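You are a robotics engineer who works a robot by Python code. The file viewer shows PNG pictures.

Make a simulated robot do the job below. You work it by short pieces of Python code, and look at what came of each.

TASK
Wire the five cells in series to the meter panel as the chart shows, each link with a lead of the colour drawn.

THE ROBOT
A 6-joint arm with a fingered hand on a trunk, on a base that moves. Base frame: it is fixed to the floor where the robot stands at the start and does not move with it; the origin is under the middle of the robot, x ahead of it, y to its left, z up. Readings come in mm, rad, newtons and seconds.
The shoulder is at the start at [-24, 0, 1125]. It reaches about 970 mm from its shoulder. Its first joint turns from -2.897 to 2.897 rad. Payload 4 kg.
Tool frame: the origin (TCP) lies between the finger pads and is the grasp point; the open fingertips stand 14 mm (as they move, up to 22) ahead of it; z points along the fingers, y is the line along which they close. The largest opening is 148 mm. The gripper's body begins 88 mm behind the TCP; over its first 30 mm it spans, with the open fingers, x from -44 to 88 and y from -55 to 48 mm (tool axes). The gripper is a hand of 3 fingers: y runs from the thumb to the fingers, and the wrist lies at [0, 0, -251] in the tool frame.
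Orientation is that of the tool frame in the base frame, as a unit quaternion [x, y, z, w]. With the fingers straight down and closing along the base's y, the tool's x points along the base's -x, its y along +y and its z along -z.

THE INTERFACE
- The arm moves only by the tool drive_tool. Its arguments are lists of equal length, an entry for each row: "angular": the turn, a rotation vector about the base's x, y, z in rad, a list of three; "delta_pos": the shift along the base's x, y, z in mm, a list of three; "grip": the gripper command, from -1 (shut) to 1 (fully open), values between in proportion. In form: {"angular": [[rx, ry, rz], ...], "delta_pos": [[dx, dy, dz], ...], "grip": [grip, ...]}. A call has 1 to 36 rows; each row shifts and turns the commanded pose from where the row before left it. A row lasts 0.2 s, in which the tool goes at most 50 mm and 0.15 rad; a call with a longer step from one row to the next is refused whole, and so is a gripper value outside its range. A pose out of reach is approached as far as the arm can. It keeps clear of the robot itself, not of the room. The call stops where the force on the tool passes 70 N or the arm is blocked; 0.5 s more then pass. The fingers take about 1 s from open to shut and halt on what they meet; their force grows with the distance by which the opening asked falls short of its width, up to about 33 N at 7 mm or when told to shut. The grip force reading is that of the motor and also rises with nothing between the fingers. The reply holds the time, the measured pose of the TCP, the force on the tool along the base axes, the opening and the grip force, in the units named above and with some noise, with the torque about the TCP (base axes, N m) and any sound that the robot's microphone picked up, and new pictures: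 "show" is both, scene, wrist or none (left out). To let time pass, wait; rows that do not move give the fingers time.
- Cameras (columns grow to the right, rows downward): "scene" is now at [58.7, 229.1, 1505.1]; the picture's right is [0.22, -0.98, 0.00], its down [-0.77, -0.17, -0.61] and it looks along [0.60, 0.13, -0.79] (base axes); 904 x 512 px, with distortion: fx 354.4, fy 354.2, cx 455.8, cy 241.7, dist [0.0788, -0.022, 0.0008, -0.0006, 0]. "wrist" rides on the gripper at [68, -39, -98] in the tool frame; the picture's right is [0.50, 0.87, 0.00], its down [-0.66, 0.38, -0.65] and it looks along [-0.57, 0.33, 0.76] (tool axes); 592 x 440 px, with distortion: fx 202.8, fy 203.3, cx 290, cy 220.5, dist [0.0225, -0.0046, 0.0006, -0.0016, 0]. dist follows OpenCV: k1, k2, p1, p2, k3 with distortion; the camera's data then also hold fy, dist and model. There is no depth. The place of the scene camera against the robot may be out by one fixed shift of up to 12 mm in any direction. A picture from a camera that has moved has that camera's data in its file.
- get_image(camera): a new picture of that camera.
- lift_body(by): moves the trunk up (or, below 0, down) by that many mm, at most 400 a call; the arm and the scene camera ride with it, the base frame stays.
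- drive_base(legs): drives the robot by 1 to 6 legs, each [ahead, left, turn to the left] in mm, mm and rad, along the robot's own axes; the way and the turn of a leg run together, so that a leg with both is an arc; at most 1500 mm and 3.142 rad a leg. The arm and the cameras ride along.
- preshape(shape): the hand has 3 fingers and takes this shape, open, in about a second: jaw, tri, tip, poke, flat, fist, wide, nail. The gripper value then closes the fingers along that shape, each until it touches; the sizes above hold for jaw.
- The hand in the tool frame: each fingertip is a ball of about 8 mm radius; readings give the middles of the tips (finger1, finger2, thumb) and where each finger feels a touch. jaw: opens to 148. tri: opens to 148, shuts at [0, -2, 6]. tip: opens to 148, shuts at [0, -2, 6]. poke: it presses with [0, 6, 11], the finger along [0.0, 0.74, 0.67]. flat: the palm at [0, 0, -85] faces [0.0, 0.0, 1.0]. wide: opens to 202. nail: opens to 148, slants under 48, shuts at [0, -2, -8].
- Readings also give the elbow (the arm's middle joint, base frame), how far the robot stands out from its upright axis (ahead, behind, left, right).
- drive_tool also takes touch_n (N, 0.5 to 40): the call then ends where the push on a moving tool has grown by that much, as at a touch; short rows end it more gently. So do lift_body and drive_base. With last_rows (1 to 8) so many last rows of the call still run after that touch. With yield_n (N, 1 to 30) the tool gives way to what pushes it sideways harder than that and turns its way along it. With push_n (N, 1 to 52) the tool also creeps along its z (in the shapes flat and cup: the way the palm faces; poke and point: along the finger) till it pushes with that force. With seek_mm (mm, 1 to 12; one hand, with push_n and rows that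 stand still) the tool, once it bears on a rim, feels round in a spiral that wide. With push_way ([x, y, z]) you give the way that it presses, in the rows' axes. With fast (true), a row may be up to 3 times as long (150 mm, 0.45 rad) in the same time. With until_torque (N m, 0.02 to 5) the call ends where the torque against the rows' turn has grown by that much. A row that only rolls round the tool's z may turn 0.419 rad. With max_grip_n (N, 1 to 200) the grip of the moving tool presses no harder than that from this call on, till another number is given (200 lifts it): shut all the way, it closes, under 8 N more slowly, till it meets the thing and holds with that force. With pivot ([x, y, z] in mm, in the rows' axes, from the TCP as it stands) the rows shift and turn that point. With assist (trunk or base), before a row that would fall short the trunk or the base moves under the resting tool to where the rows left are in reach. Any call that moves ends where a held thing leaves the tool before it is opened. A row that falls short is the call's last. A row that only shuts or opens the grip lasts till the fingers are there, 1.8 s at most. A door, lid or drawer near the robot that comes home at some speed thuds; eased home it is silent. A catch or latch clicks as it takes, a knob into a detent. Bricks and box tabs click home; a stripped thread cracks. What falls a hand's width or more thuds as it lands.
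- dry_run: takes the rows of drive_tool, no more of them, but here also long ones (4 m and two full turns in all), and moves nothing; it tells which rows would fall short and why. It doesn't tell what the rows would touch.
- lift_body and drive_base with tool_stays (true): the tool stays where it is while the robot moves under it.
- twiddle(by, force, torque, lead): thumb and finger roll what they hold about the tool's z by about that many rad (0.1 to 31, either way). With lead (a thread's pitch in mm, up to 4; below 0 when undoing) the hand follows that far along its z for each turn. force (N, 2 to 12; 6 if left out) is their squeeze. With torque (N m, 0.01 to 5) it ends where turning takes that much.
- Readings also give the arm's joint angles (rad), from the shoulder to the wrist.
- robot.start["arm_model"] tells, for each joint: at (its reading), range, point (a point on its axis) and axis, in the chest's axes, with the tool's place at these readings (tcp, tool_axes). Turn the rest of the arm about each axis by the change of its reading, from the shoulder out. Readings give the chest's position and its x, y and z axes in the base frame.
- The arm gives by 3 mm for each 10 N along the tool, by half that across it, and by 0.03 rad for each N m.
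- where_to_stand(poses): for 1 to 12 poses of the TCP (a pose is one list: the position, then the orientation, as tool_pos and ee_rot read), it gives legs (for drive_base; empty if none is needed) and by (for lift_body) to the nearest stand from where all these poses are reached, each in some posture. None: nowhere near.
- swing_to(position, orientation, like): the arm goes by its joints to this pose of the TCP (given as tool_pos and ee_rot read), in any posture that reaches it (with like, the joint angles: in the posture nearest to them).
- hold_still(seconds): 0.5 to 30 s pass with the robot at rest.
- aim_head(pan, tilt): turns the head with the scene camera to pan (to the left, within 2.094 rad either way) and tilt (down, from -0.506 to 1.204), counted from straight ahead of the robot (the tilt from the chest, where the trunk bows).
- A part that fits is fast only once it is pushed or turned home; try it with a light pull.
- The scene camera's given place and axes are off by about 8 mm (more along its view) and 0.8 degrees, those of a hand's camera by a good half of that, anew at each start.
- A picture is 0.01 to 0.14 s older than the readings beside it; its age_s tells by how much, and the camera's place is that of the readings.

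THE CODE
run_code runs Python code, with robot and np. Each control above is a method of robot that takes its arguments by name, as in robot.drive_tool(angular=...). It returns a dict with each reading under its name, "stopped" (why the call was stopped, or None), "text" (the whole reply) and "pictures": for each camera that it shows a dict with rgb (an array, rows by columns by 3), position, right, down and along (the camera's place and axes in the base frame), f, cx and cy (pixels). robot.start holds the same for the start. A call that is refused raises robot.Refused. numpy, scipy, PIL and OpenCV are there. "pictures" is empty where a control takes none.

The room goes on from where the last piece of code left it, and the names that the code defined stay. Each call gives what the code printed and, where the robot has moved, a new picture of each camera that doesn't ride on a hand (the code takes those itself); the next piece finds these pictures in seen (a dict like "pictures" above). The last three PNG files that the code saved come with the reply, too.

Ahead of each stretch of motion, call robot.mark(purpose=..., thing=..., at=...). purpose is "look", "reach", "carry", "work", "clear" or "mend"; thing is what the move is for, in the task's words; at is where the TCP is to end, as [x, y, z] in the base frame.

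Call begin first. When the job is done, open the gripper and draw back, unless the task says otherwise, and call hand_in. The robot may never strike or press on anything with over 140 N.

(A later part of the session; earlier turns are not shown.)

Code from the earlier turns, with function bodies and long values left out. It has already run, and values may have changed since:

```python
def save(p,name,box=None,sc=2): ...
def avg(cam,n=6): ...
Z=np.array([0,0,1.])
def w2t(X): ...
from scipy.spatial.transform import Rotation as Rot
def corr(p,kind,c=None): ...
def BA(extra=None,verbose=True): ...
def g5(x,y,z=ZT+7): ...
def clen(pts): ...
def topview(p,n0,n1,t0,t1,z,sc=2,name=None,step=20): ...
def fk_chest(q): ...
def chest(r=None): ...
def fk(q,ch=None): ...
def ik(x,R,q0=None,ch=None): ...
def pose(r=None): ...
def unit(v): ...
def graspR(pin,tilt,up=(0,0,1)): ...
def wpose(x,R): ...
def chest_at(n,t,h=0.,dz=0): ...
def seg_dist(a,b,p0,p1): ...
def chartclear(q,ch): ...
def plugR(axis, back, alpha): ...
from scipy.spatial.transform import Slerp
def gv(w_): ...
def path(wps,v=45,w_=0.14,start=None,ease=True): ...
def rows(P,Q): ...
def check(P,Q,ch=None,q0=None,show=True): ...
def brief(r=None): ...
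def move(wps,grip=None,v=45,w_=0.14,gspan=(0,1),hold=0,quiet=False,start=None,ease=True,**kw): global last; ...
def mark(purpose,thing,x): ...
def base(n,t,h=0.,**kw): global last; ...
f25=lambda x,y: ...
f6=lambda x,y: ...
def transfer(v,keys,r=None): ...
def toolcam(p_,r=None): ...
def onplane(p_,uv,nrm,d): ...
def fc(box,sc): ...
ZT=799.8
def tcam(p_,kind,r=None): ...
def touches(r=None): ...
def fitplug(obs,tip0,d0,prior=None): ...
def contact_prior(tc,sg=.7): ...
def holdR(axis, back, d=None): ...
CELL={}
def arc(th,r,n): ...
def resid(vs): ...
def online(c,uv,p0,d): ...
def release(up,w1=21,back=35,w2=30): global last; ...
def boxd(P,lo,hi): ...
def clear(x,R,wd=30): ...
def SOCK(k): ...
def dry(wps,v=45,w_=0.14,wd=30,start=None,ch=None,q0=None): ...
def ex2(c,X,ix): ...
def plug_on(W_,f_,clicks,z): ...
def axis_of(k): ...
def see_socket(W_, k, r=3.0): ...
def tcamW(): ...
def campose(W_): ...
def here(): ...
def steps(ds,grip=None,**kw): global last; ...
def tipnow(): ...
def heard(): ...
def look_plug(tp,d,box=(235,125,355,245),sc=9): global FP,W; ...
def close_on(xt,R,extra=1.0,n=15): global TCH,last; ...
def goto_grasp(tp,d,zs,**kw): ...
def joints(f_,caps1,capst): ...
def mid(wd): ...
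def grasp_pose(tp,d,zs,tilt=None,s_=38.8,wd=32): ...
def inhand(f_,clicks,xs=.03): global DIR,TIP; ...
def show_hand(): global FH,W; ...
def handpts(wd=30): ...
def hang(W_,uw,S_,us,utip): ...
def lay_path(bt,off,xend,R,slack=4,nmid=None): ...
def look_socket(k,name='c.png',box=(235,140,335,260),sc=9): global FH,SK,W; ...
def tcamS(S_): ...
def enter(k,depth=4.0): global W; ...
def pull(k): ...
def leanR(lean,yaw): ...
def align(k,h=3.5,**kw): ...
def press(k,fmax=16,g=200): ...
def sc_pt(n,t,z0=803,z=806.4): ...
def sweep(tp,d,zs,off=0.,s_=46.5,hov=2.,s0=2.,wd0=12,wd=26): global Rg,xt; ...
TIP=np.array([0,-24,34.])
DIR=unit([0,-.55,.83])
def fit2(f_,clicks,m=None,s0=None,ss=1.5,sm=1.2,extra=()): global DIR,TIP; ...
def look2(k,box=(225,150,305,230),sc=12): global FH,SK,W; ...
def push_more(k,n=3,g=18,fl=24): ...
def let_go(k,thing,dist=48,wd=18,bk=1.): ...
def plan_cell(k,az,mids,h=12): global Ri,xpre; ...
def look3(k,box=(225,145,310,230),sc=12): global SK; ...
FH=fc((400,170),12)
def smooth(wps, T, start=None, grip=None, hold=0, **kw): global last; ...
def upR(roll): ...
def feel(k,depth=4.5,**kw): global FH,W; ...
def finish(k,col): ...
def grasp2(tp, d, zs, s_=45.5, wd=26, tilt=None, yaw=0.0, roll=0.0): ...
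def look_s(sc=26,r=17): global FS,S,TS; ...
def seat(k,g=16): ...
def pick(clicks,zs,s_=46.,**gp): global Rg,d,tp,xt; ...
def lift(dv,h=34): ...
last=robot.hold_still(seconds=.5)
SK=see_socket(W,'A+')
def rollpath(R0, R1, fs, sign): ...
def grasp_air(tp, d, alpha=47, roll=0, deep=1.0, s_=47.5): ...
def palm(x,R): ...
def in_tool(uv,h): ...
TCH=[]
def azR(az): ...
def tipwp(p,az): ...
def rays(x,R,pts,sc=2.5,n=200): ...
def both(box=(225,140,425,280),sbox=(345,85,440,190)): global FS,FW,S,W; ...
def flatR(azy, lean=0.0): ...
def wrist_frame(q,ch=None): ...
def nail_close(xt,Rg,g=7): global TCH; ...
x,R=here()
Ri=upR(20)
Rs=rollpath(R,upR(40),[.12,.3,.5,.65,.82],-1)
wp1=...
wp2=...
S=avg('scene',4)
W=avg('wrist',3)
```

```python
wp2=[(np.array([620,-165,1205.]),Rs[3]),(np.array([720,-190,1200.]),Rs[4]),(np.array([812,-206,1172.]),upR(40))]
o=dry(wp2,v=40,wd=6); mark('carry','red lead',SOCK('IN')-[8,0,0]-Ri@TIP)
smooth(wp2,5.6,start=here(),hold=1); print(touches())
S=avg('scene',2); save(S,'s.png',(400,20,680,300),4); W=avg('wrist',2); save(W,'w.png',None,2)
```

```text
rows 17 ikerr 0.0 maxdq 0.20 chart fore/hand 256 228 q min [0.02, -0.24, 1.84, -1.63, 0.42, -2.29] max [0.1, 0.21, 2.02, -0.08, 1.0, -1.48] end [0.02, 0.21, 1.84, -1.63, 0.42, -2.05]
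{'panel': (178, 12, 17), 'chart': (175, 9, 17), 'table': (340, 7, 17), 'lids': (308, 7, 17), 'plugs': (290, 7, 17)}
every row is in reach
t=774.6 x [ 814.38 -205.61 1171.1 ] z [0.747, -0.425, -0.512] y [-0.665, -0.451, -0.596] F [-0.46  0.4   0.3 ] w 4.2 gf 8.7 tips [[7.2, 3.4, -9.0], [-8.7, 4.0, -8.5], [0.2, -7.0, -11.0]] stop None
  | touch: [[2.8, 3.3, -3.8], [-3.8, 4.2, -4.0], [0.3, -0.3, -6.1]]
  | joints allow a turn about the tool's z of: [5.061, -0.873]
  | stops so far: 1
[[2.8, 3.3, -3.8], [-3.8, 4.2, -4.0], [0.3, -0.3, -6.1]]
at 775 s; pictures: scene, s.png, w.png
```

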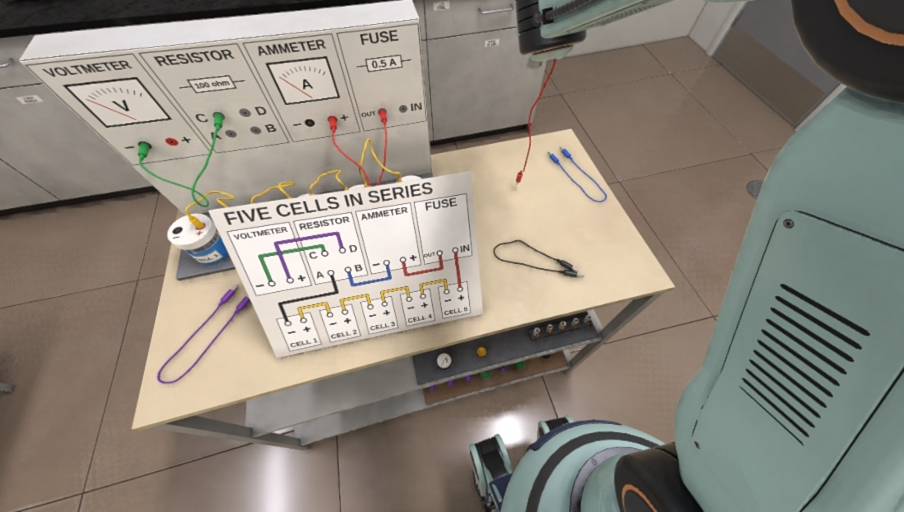

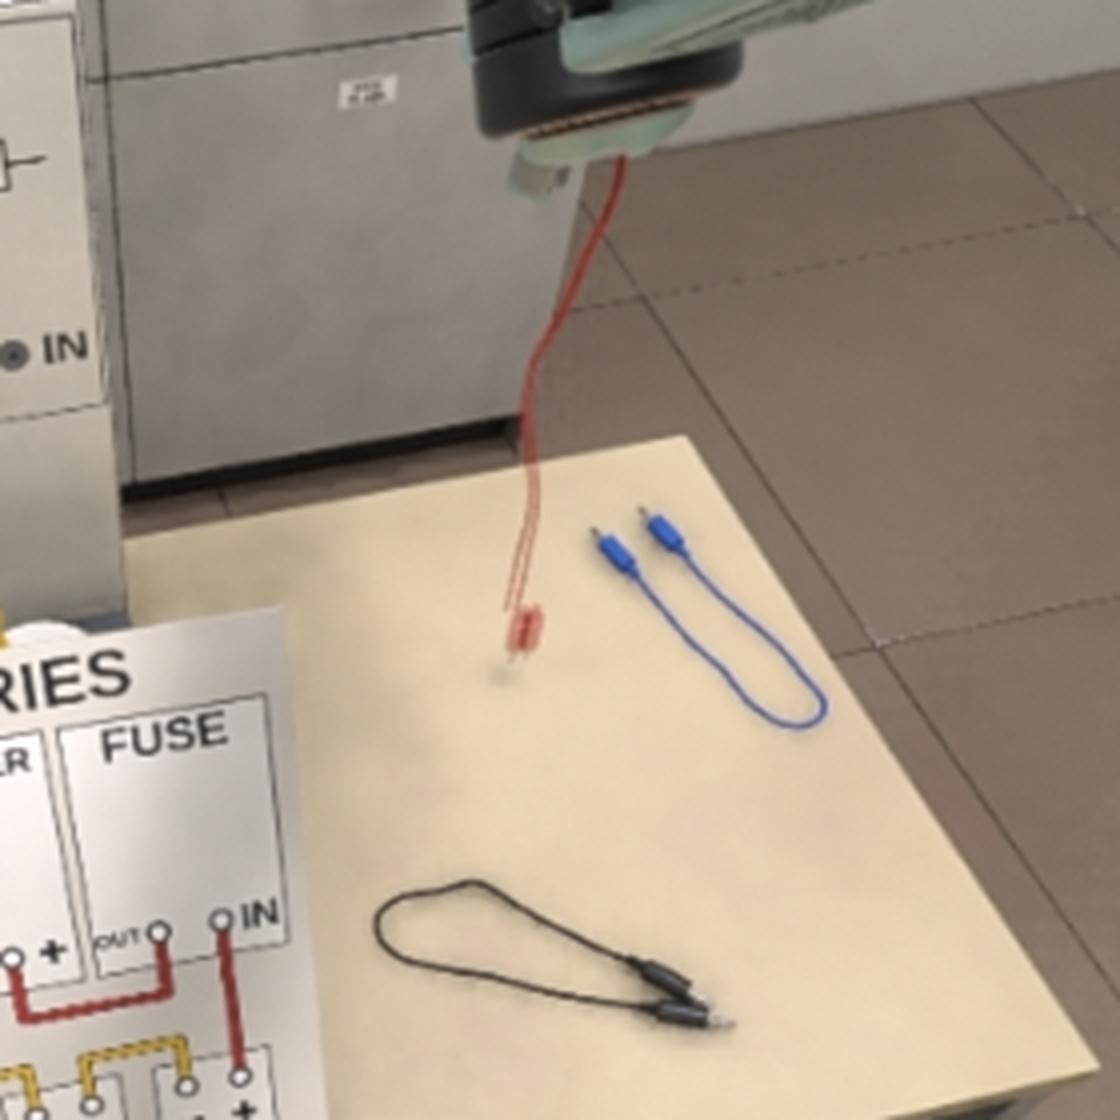

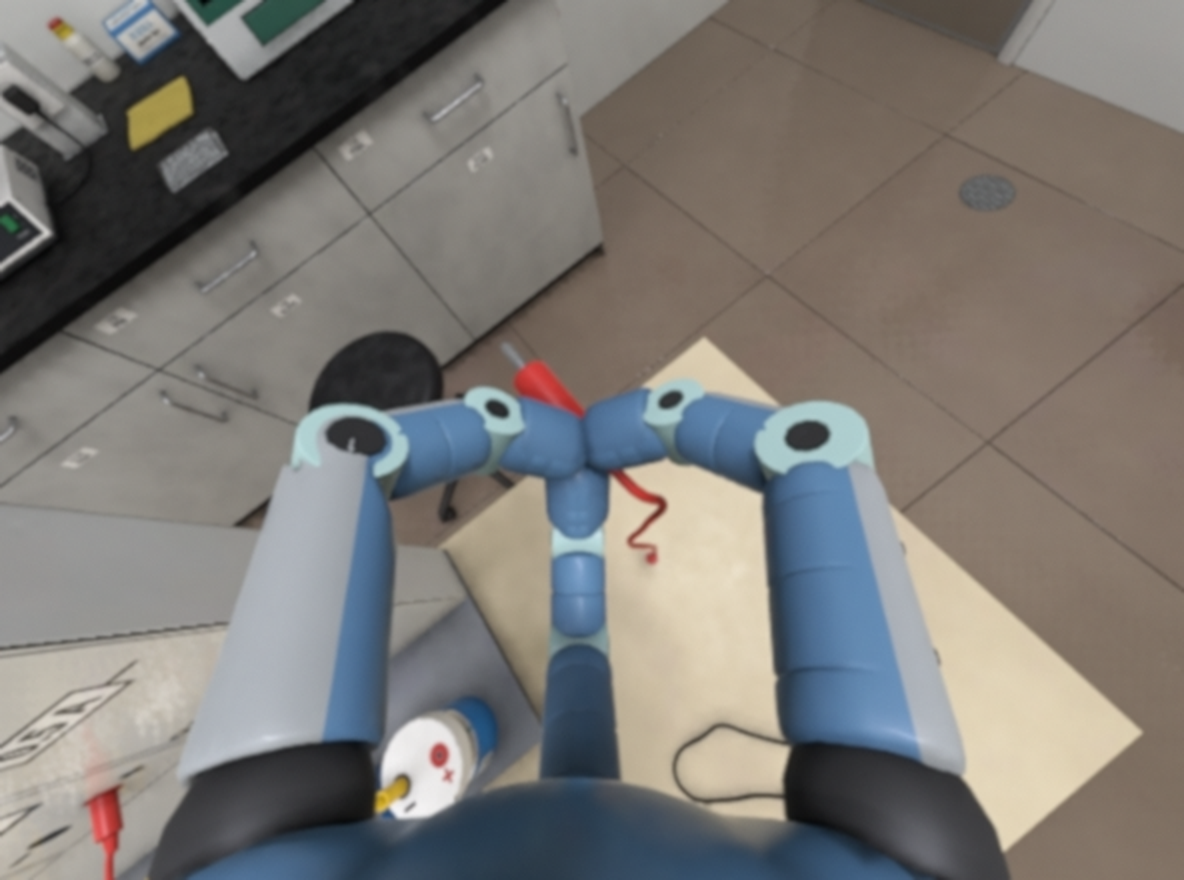

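```python
show_hand(); 
wp3=[(np.array([813,-200,1157.]),upR(40)),(np.array([815,-104,1128.]),upR(30)),(np.array([822,-9,1068.]),upR(23)),(SOCK('IN')+[-16,-3,4]-Ri@TIP,Ri),(SOCK('IN')+[-9,0,0]-Ri@TIP,Ri)]
o=dry(wp3,v=22,wd=6)
move(wp3,v=22,start=here(),hold=1)
look3('IN'); S=avg('scene',4); save(S,'s.png',(340,20,620,300),4)
```

```text
rows 16 ikerr 0.0 maxdq 0.07 chart fore/hand 114 77 q min [-0.39, 0.22, 1.71, -1.69, 0.42, -2.06] max [0.02, 0.55, 1.87, -1.55, 0.55, -1.48] end [-0.39, 0.55, 1.71, -1.63, 0.55, -1.5]
{'panel': (35, 11, 16), 'chart': (41, 18, 15), 'table': (198, 6, 16), 'lids': (98, 6, 16), 'plugs': (30, 6, 16)}
every row is in reach
t=782.7 x [ 835.64   50.53 1017.1 ] z [0.746, -0.225, -0.627] y [-0.666, -0.223, -0.712] F [-0.7  -0.39  0.1 ] w 4.1 gf 9.0 tips [[7.2, 3.4, -9.0], [-8.7, 4.0, -8.5], [0.2, -7.0, -11.0]] stop None
  | touch: [[3.1, 2.9, -4.3], [-3.4, 3.5, -3.5], [0.0, -0.7, -5.8]]
  | joints allow a turn about the tool's z of: [4.538, -1.396]
  | stops so far: 1
socket [ 888.12   52.5  1013.31] off [ 0.   0.9 -1.3] [[3.1, 2.9, -4.3], [-3.4, 3.5, -3.5], [0.0, -0.7, -5.8]]
pred [[361.0, 350.0], [507.0, 529.0], [788.0, 872.0], [905.0, 1015.0]] sock [[280.0, 257.0]] tip-SK [-9.42 -0.48  0.78]
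at 783 s; pictures: scene, c.png, s.png
```

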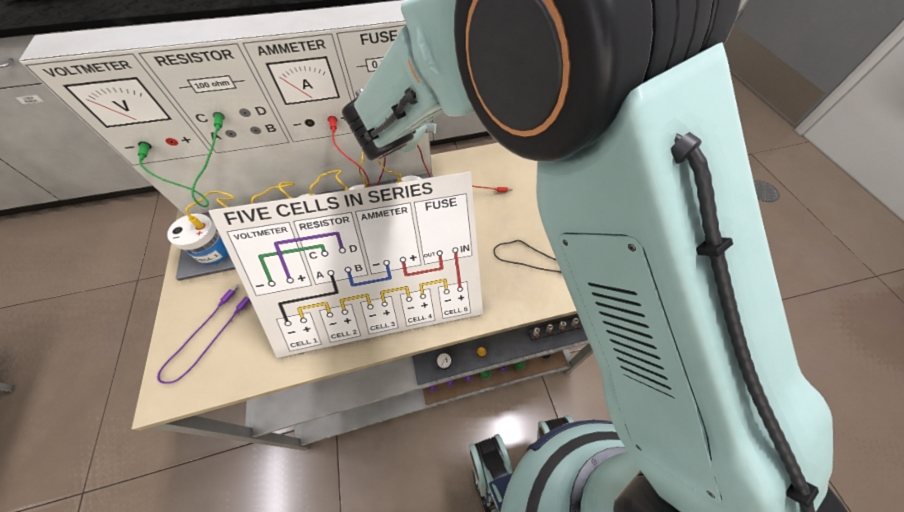

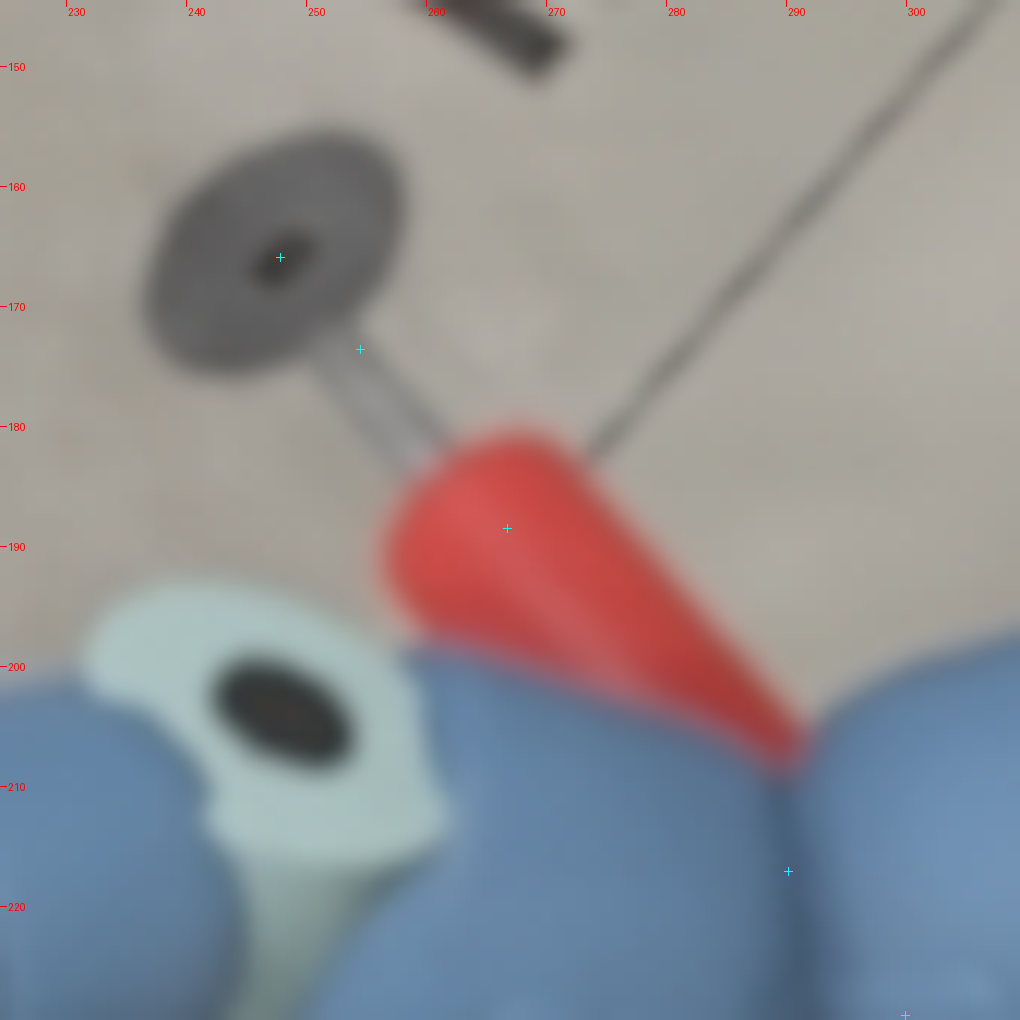

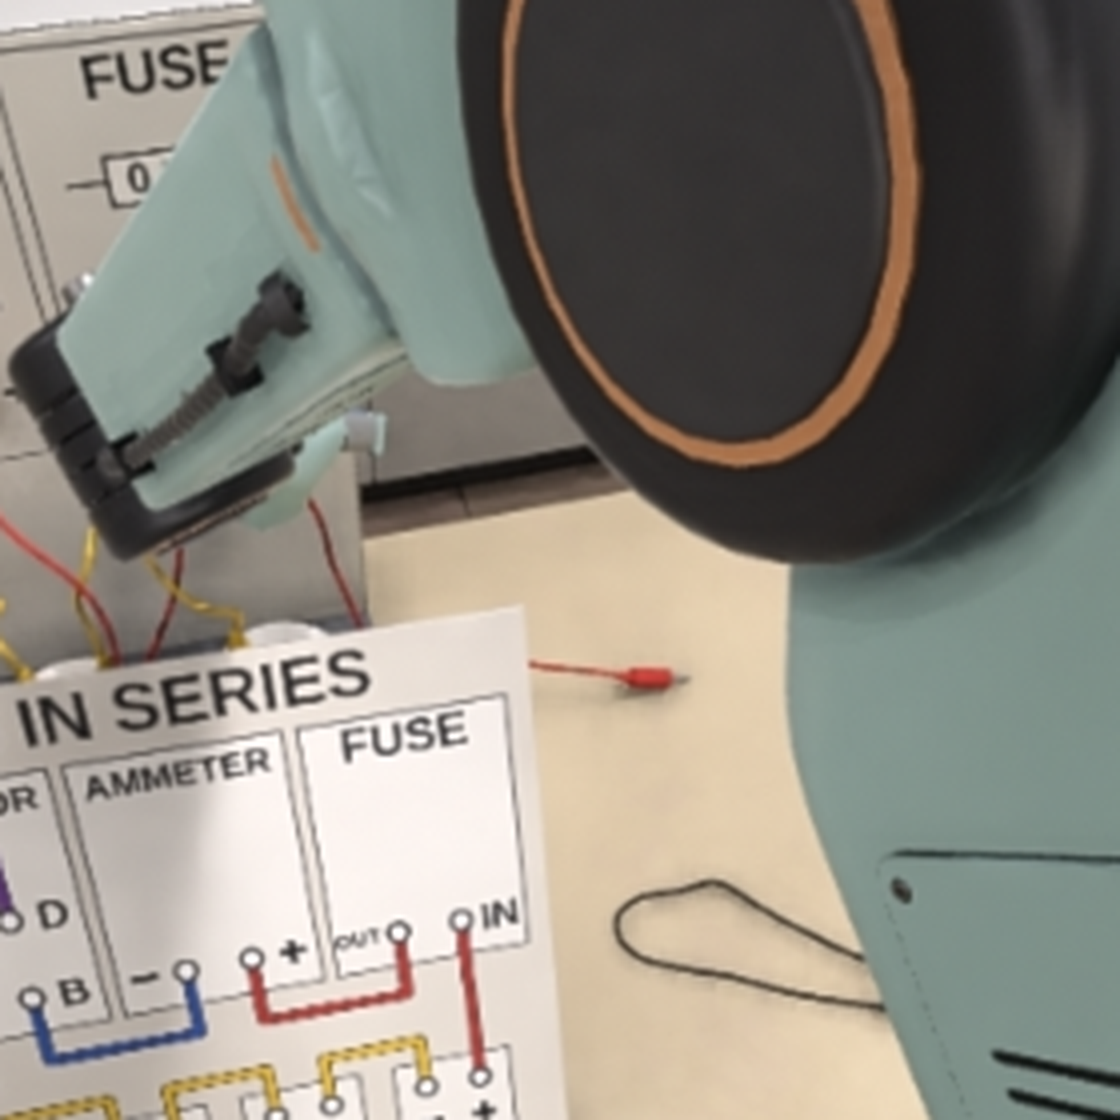

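```python
fit2(FH,{'tip':(329,335),'front':(478,508)},s0=47.5,ss=.8)
mark('work','red lead',SK+[15.5,0,0]-here()[1]@TIP); feel('IN')
```

```text
tip [ -1.47 -28.69  31.51] dir [-0.035, -0.668, 0.743] alpha 42.0 res [-0.  -0.2  0.1  0.4  0.   0.2 -0.  -0.   0.2] sd [0.72 0.36 1.09]
s 47.7
lat [ 0.    0.25 -2.87] h 8.7
tip-socket [ 3.14  0.25 -0.21] F [-1.61  0.04 -0.7 ] None [[2.8, 3.5, -4.3], [-3.5, 3.3, -4.0], [1.5, -1.0, -5.9]]
at 785 s; pictures: scene, c.png
```

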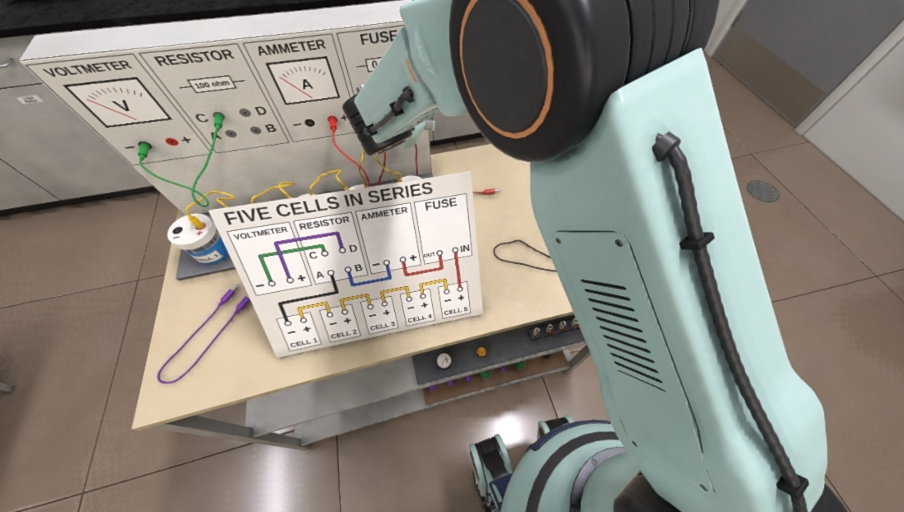

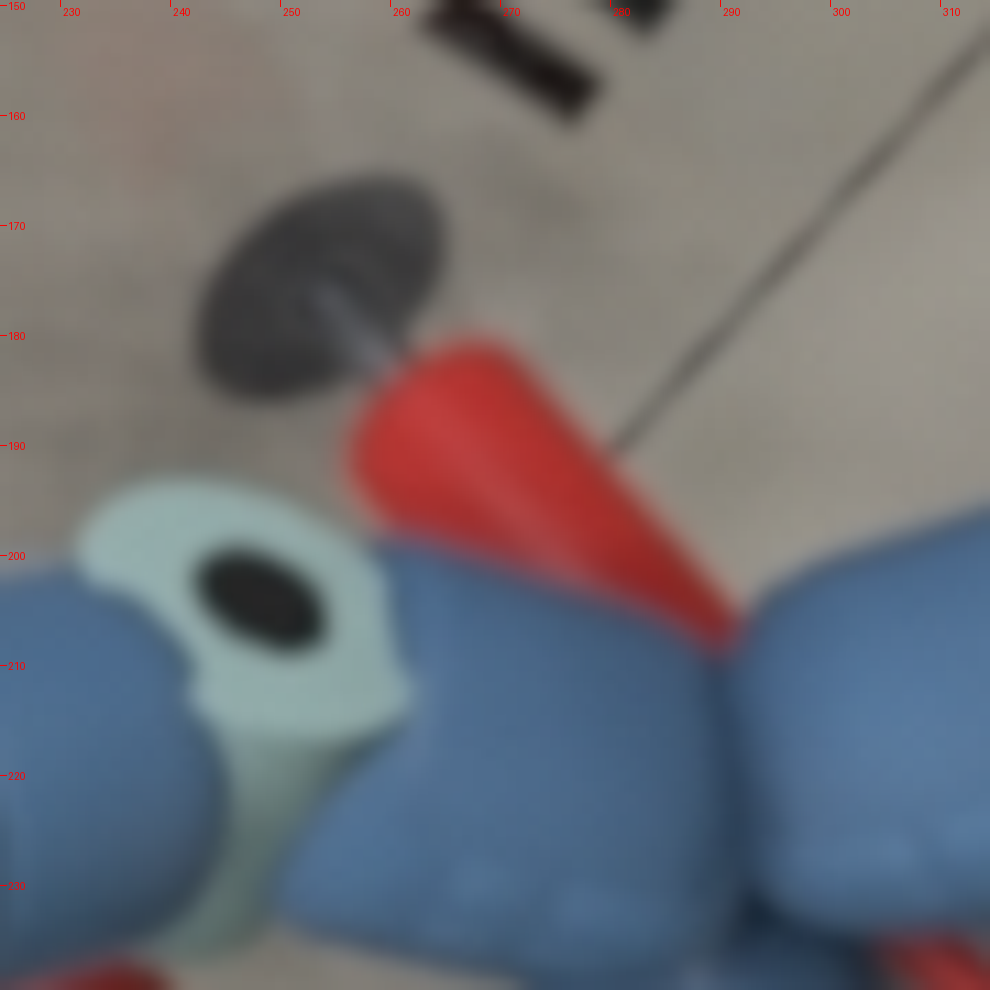

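```python
finish('IN','red')
```

```text
depth 15.5 F [-10.13   0.64   1.5 ] None ['heard: snap'] [[3.0, 4.3, -3.6], [-3.4, 4.6, -3.0], [1.8, 0.7, -4.8]]
snap True
pull 2.3 N, moved 0.0 []
True
at 789 s; pictures: scene, w.png
```

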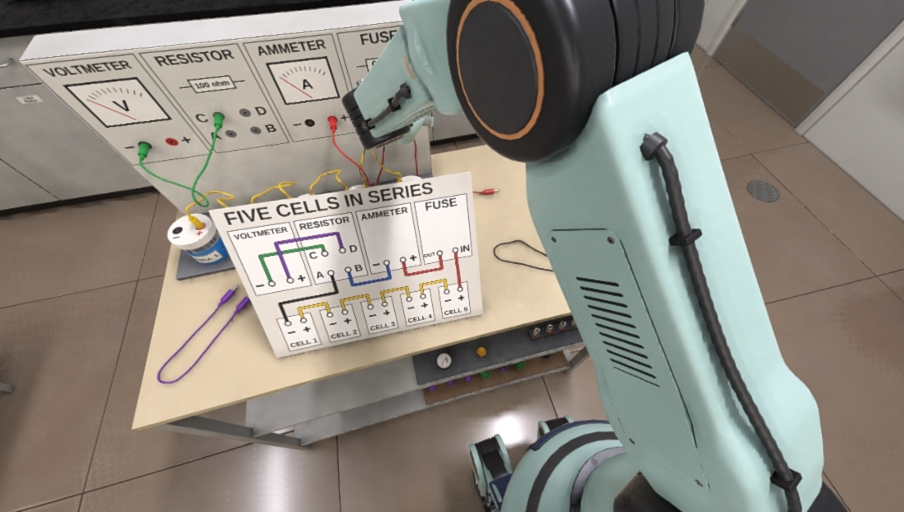

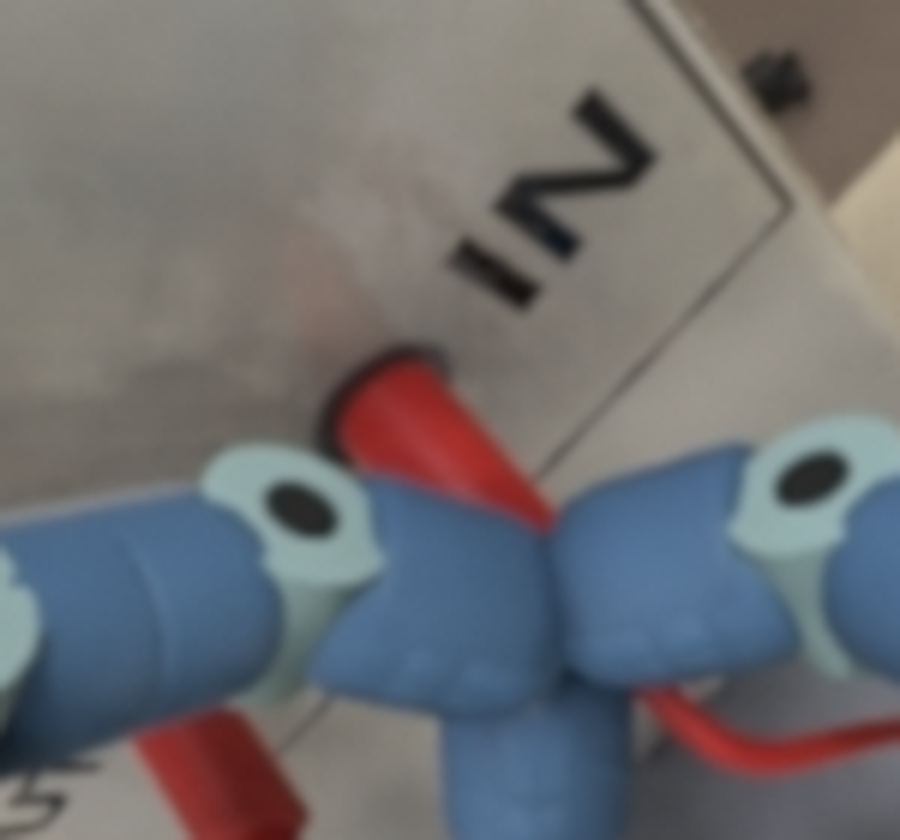

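```python
S=avg('scene',10); topview(corr(S,'s'),700,880,-240,-20,806,5,'t.png'); W=avg('wrist',4); save(W,'w.png',None,2)
print(CELL['5+'],CELL['5-'],last['joint angles'])
```

```text
[773.8  50.5 900. ] [773.9  90.6 900. ] [-0.372, 0.6, 0.0, 1.623, -1.567, 0.532, -1.581]
at 789 s; pictures: t.png, w.png
```

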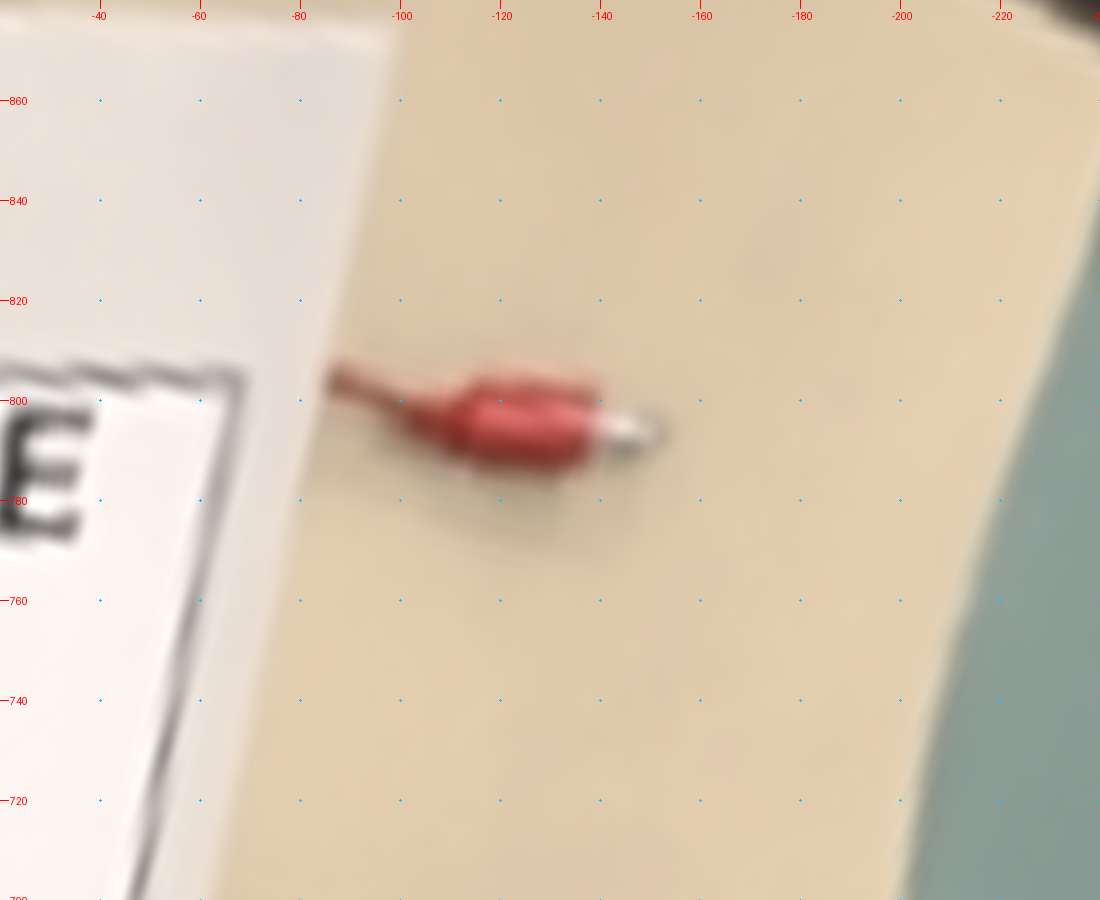

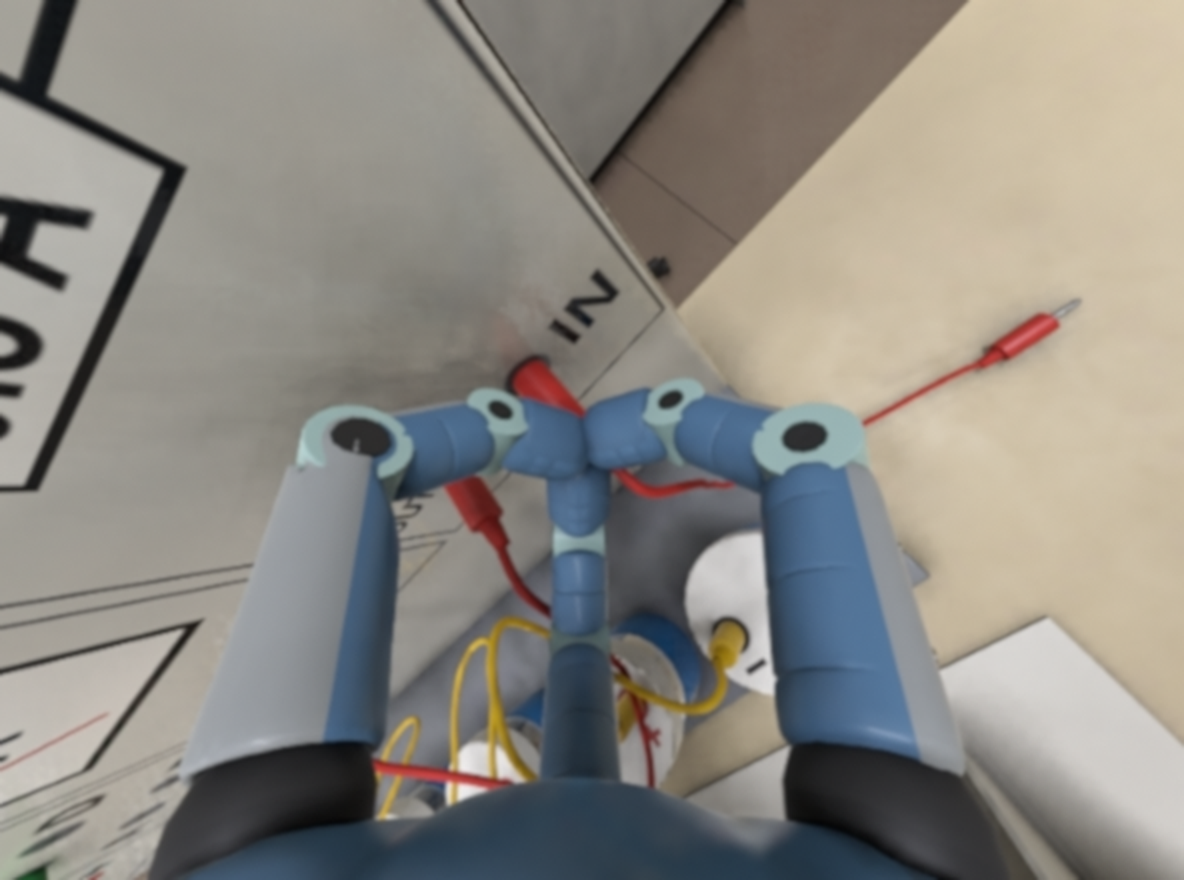

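```python
tp,d=plug_on(W,lambda x,y:(x/2-.5,y/2-.5),{'tip':(1080,302),'front':(1053,319),'rel':(980,363)},ZT)
tp=(tp+np.array([793.5,-153,806.2]))/2; d=unit(d+[-.06,-1,0])
xt,Rg=grasp_pose(tp,d,ZT,s_=46,wd=26,tilt=np.radians(31)); x,R=here(); print(xt,clear(xt,Rg,26))
dv=unit(np.array([-1.,0,0])-R[:,2]); Rs=Slerp([0,1],Rot.from_matrix([R,Rg]))([.25,.6,.9]).as_matrix()
wpa=[(x+dv*18,R),(x+dv*46,R),(np.array([800,-30,1040.]),Rs[0]),(np.array([792,-125,975.]),Rs[1]),(np.array([795,-140,880.]),Rs[2]),(xt+[0,-6,30],Rg),(xt+[0,0,10],Rg)]
o=dry(wpa+[(xt,Rg)],v=30,wd=26); print(np.round(o[::2,[1,2,3,4,5,6,7,8,9]],2))
```

```text
plug tip [ 791.26 -151.48  806.2 ] dir [-0.13 -0.99 -0.  ] scale 0.97
[ 795.45 -119.76  806.42] {'panel': (36, 20), 'chart': (108, 20), 'table': (0, 0), 'lids': (49, 18), 'plugs': (12, 20)}
rows 17 ikerr 0.0 maxdq 0.10 chart fore/hand 65 76 q min [-0.42, 0.47, 1.04, -1.62, 0.53, -1.57] max [-0.14, 1.11, 1.77, -0.62, 1.11, -0.98] end [-0.15, 1.11, 1.04, -0.62, 1.1, -0.98]
{'panel': (6, 11, 0), 'chart': (40, 18, 2), 'table': (0, 0, 17), 'lids': (49, 18, 17), 'plugs': (5, 10, 0)}
every row is in reach
[[  0.01 110.    90.    -0.37   0.6    1.63  -1.58   0.53  -1.57]
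 [  0.09 127.    76.    -0.41   0.51   1.76  -1.62   0.57  -1.49]
 [  0.07 141.    81.    -0.4    0.47   1.77  -1.45   0.67  -1.45]
 [  0.08 147.    88.    -0.33   0.47   1.74  -1.31   0.73  -1.41]
 [  0.06 131.    84.    -0.26   0.53   1.68  -1.18   0.8   -1.33]
 [  0.08 113.    86.    -0.2    0.64   1.57  -1.04   0.87  -1.24]
 [  0.09 109.   100.    -0.17   0.78   1.4   -0.87   0.96  -1.16]
 [  0.1   99.   127.    -0.14   0.94   1.21  -0.71   1.05  -1.07]
 [  0.07  72.   147.    -0.15   1.09   1.05  -0.62   1.11  -0.99]]
at 789 s; pictures: scene
```

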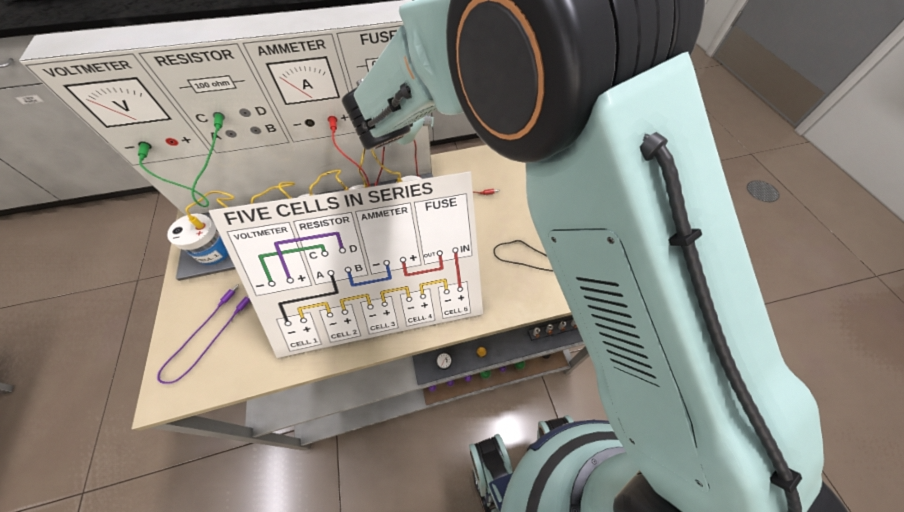

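```python
xt,Rg=grasp2(tp,d,ZT,s_=46,wd=26,tilt=31,yaw=4); print(clear(xt,Rg,26))
Rs=Slerp([0,1],Rot.from_matrix([R,Rg]))([.25,.6,.9]).as_matrix()
w0=let_go('IN','red lead',46,wd=22,bk=1)
move(w0,v=20,quiet=True); print(touches(),last['stopped'],w2t(last['force']))
mark('reach','red lead',xt)
wpa=[(np.array([798,-30,1040.]),Rs[0]),(np.array([790,-128,975.]),Rs[1]),(np.array([793,-142,885.]),Rs[2]),(xt+[0,-6,32],Rg)]
move(wpa,grip=gv(26),v=30,quiet=True); print(touches(),last['stopped'],w2t(last['force']))
move([(xt+[0,0,11],Rg)],v=6,touch_n=3,ease=False)
look_plug(tp,d,(225,125,345,245)); save(W,'w.png',None,2)
```

```text
{'panel': (44, 20), 'chart': (101, 20), 'table': (0, 0), 'lids': (48, 18), 'plugs': (18, 20)}
[None, None, None] None [-0.03  0.14 -0.3 ]
[None, None, None] None [ 0.16  0.26 -0.2 ]
t=795.5 x [ 796.99 -117.92  817.6 ] z [-0.01, -0.512, -0.859] y [0.026, 0.859, -0.512] F [-0.62 -0.44 -1.4 ] w 23.9 gf 0.0 tips [[17.9, 10.4, -7.4], [-18.2, 9.4, -8.4], [1.0, -19.8, -8.2]] stop None
  | joints allow a turn about the tool's z of: [4.014, -1.92]
  | stops so far: 1
pred {'tip': [341.0, 451.0], 'front': [490.0, 597.0], 'back': [750.0, 853.0], 'rel': [850.0, 951.0]}
at 796 s; pictures: scene, c.png, w.png
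```

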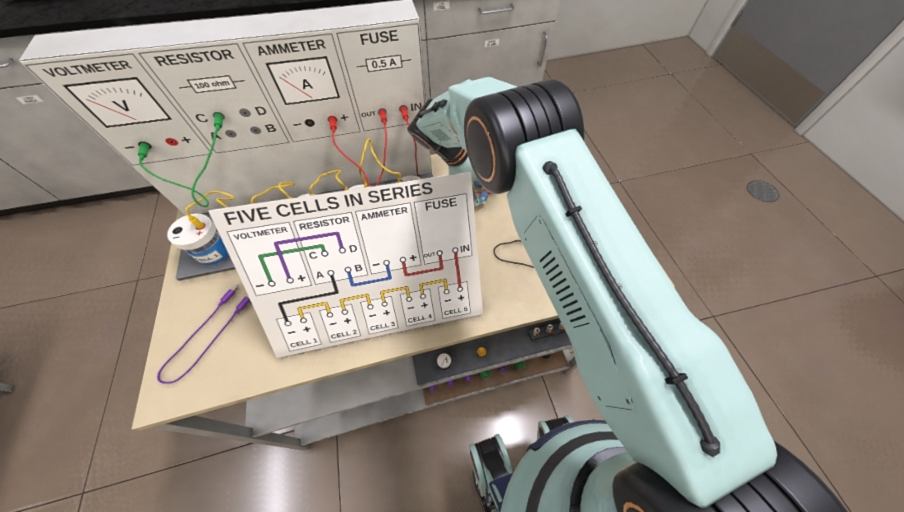

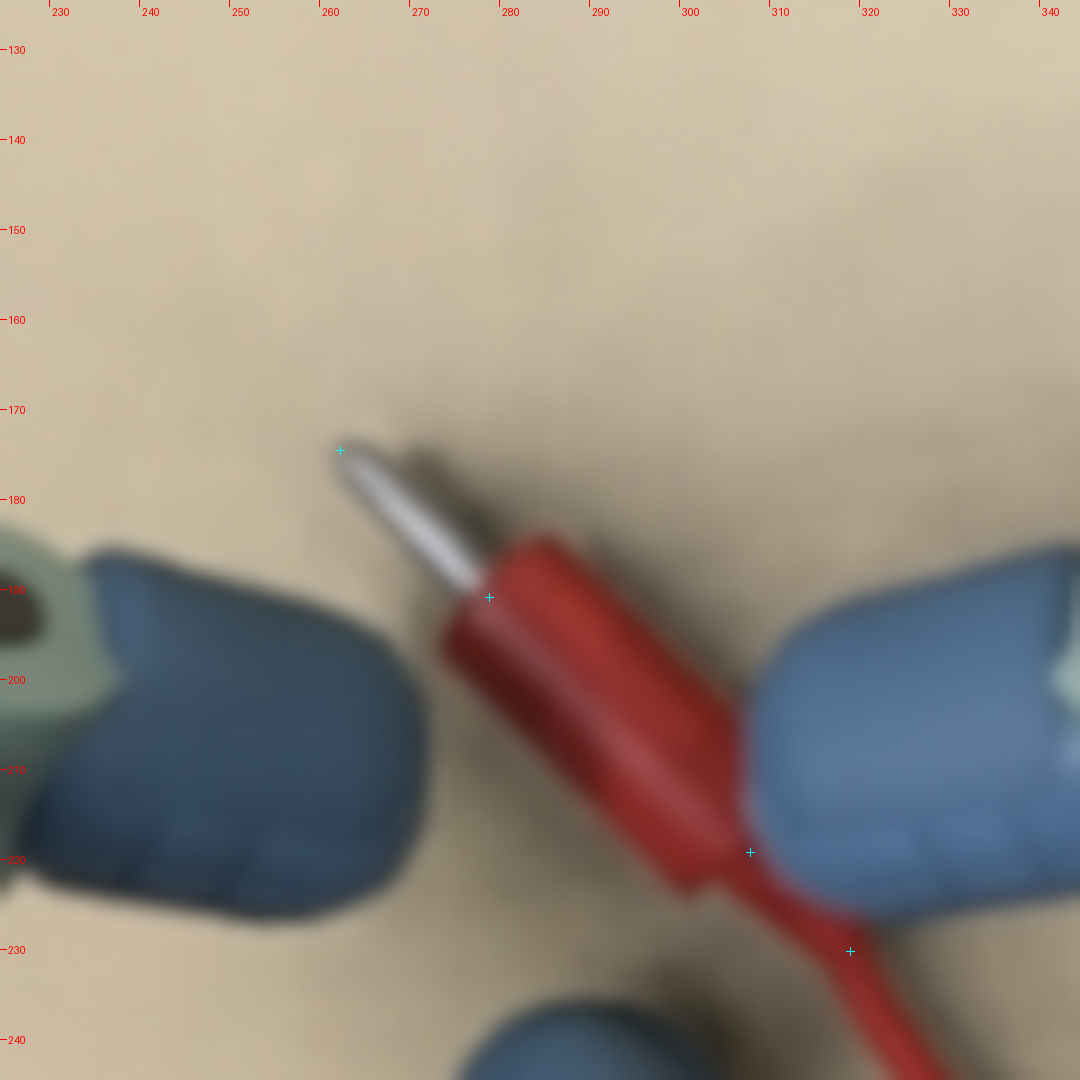

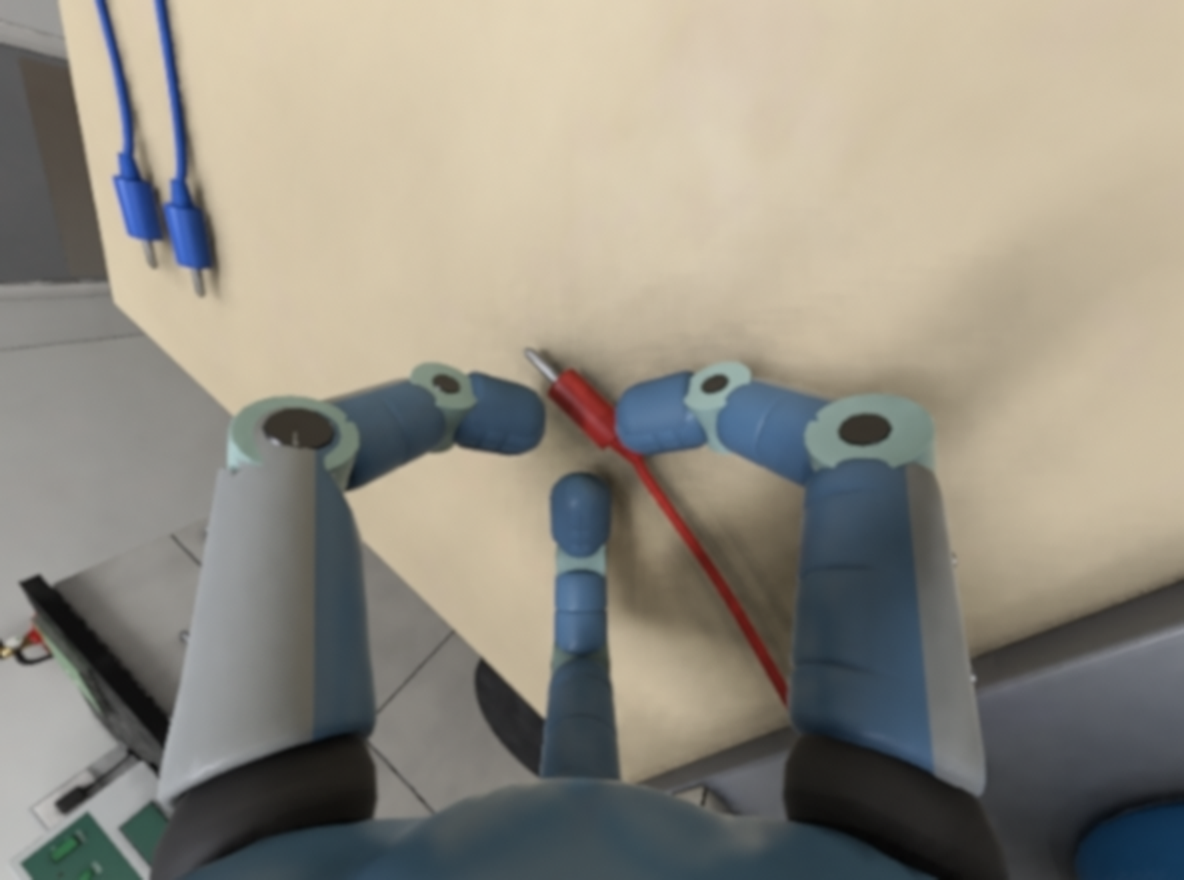

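```python
def onneck():
    T=touches(); return bool(T[0] and T[1] and abs(T[0][0])<8 and abs(T[1][0])<8)
def nail_close(xt,Rg,g=8):
    global TCH
    for it in range(3):
        x,_=here(); e=xt-x; k=max(2,int(np.ceil((-e[2]+2)/1.6)))
        steps([np.array([e[0]*(i==0),e[1]*(i==0),0])*(it==0)+[0,0,min(e[2]-2,-2)/k] for i in range(k)],touch_n=3.5); e=here()[0]-xt; print('down',e,w2t(last['force']),touches())
        if any(touches()) and e[2]<2.5 or e[2]<-1.5: break
    dd=(Rg@np.array([0,5.5,0])+[0,0,-.7])/3
    steps([dd]*3+[0*dd],grip=[gv(19),gv(12),gv(6),-1.],max_grip_n=g); print('closed',last['fingertips'],touches(),last['gripper_force'],w2t(last['force'])); TCH=[]
    for g2 in (10,11,13):
        if onneck(): break
        steps([[0,0,.6],0*Z,0*Z],grip=-1.,max_grip_n=g2); print('more',g2,last['fingertips'],touches(),last['gripper_force'],w2t(last['force']))
    return onneck()
def lift(dv,h=34):
    dv=np.array([dv[0],dv[1],0.]); x0=here()[0]
    steps([[0,0,1.],[0,0,1.5],dv*.1+[0,0,(h-2.5)*.18],dv*.4+[0,0,(h-2.5)*.36],dv*.5+[0,0,(h-2.5)*.46],0*Z],max_grip_n=9)
    if last['stopped'] and all(touches()[:2]):
        e=x0+dv+[0,0,h]-here()[0]; steps([e/2,e/2,0*e])
    brief(); avg('wrist',3); show_hand()
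pick({'tip':(340,448),'front':(492,595),'back':(742,835),'rel':(845,935)},ZT,tilt=31,yaw=3)
if onneck():
    mark('carry','red lead',here()[0]+[0,0,34]); lift((0,2))
else: show_hand()
```

```text
plug tip [ 792.2  -152.87  806.2 ] dir [-0.08 -1.   -0.  ] scale 0.98
[ -1.16  -0.65 -10.5 ] turn 0.3
down [-1.09  1.    0.47] [-1.  -0.1  1.3] [[18.4, 15.3, -1.3], [-17.2, 15.8, -1.5], None]
closed [[11.1, 7.3, -10.2], [-10.6, 6.2, -10.5], [-0.4, -15.1, -9.9]] [None, None, [2.1, -10.0, -3.6]] 5.0 [ 0.13 -1.13  5.8 ]
more 10 [[11.1, 7.3, -10.2], [-10.6, 6.2, -10.5], [-0.4, -15.1, -9.9]] [None, None, [1.1, -10.5, -2.6]] 4.9 [-0.37 -2.35  6.  ]
more 11 [[11.1, 7.3, -10.2], [-10.6, 6.2, -10.5], [-0.4, -15.1, -9.9]] [[5.7, 4.5, -3.6], [-4.1, 8.0, -3.2], [2.1, -9.0, -1.4]] 4.9 [-1.01 -0.32  3.9 ]
t=802.0 x [ 797.13 -114.02  836.8 ] z [-0.014, -0.51, -0.86] y [0.019, 0.86, -0.51] F [-0.02 -0.22  0.  ] w 7.7 gf 9.3 tips [[9.3, 3.8, -10.1], [-8.2, 4.1, -10.4], [-0.1, -8.3, -10.8]] stop None
  | touch: [[2.8, 4.5, -3.3], [-2.5, 4.0, -3.7], [-0.7, -1.9, -6.0]]
  | joints allow a turn about the tool's z of: [4.014, -1.92]
  | stops so far: 1
at 802 s; pictures: scene, c.png
```

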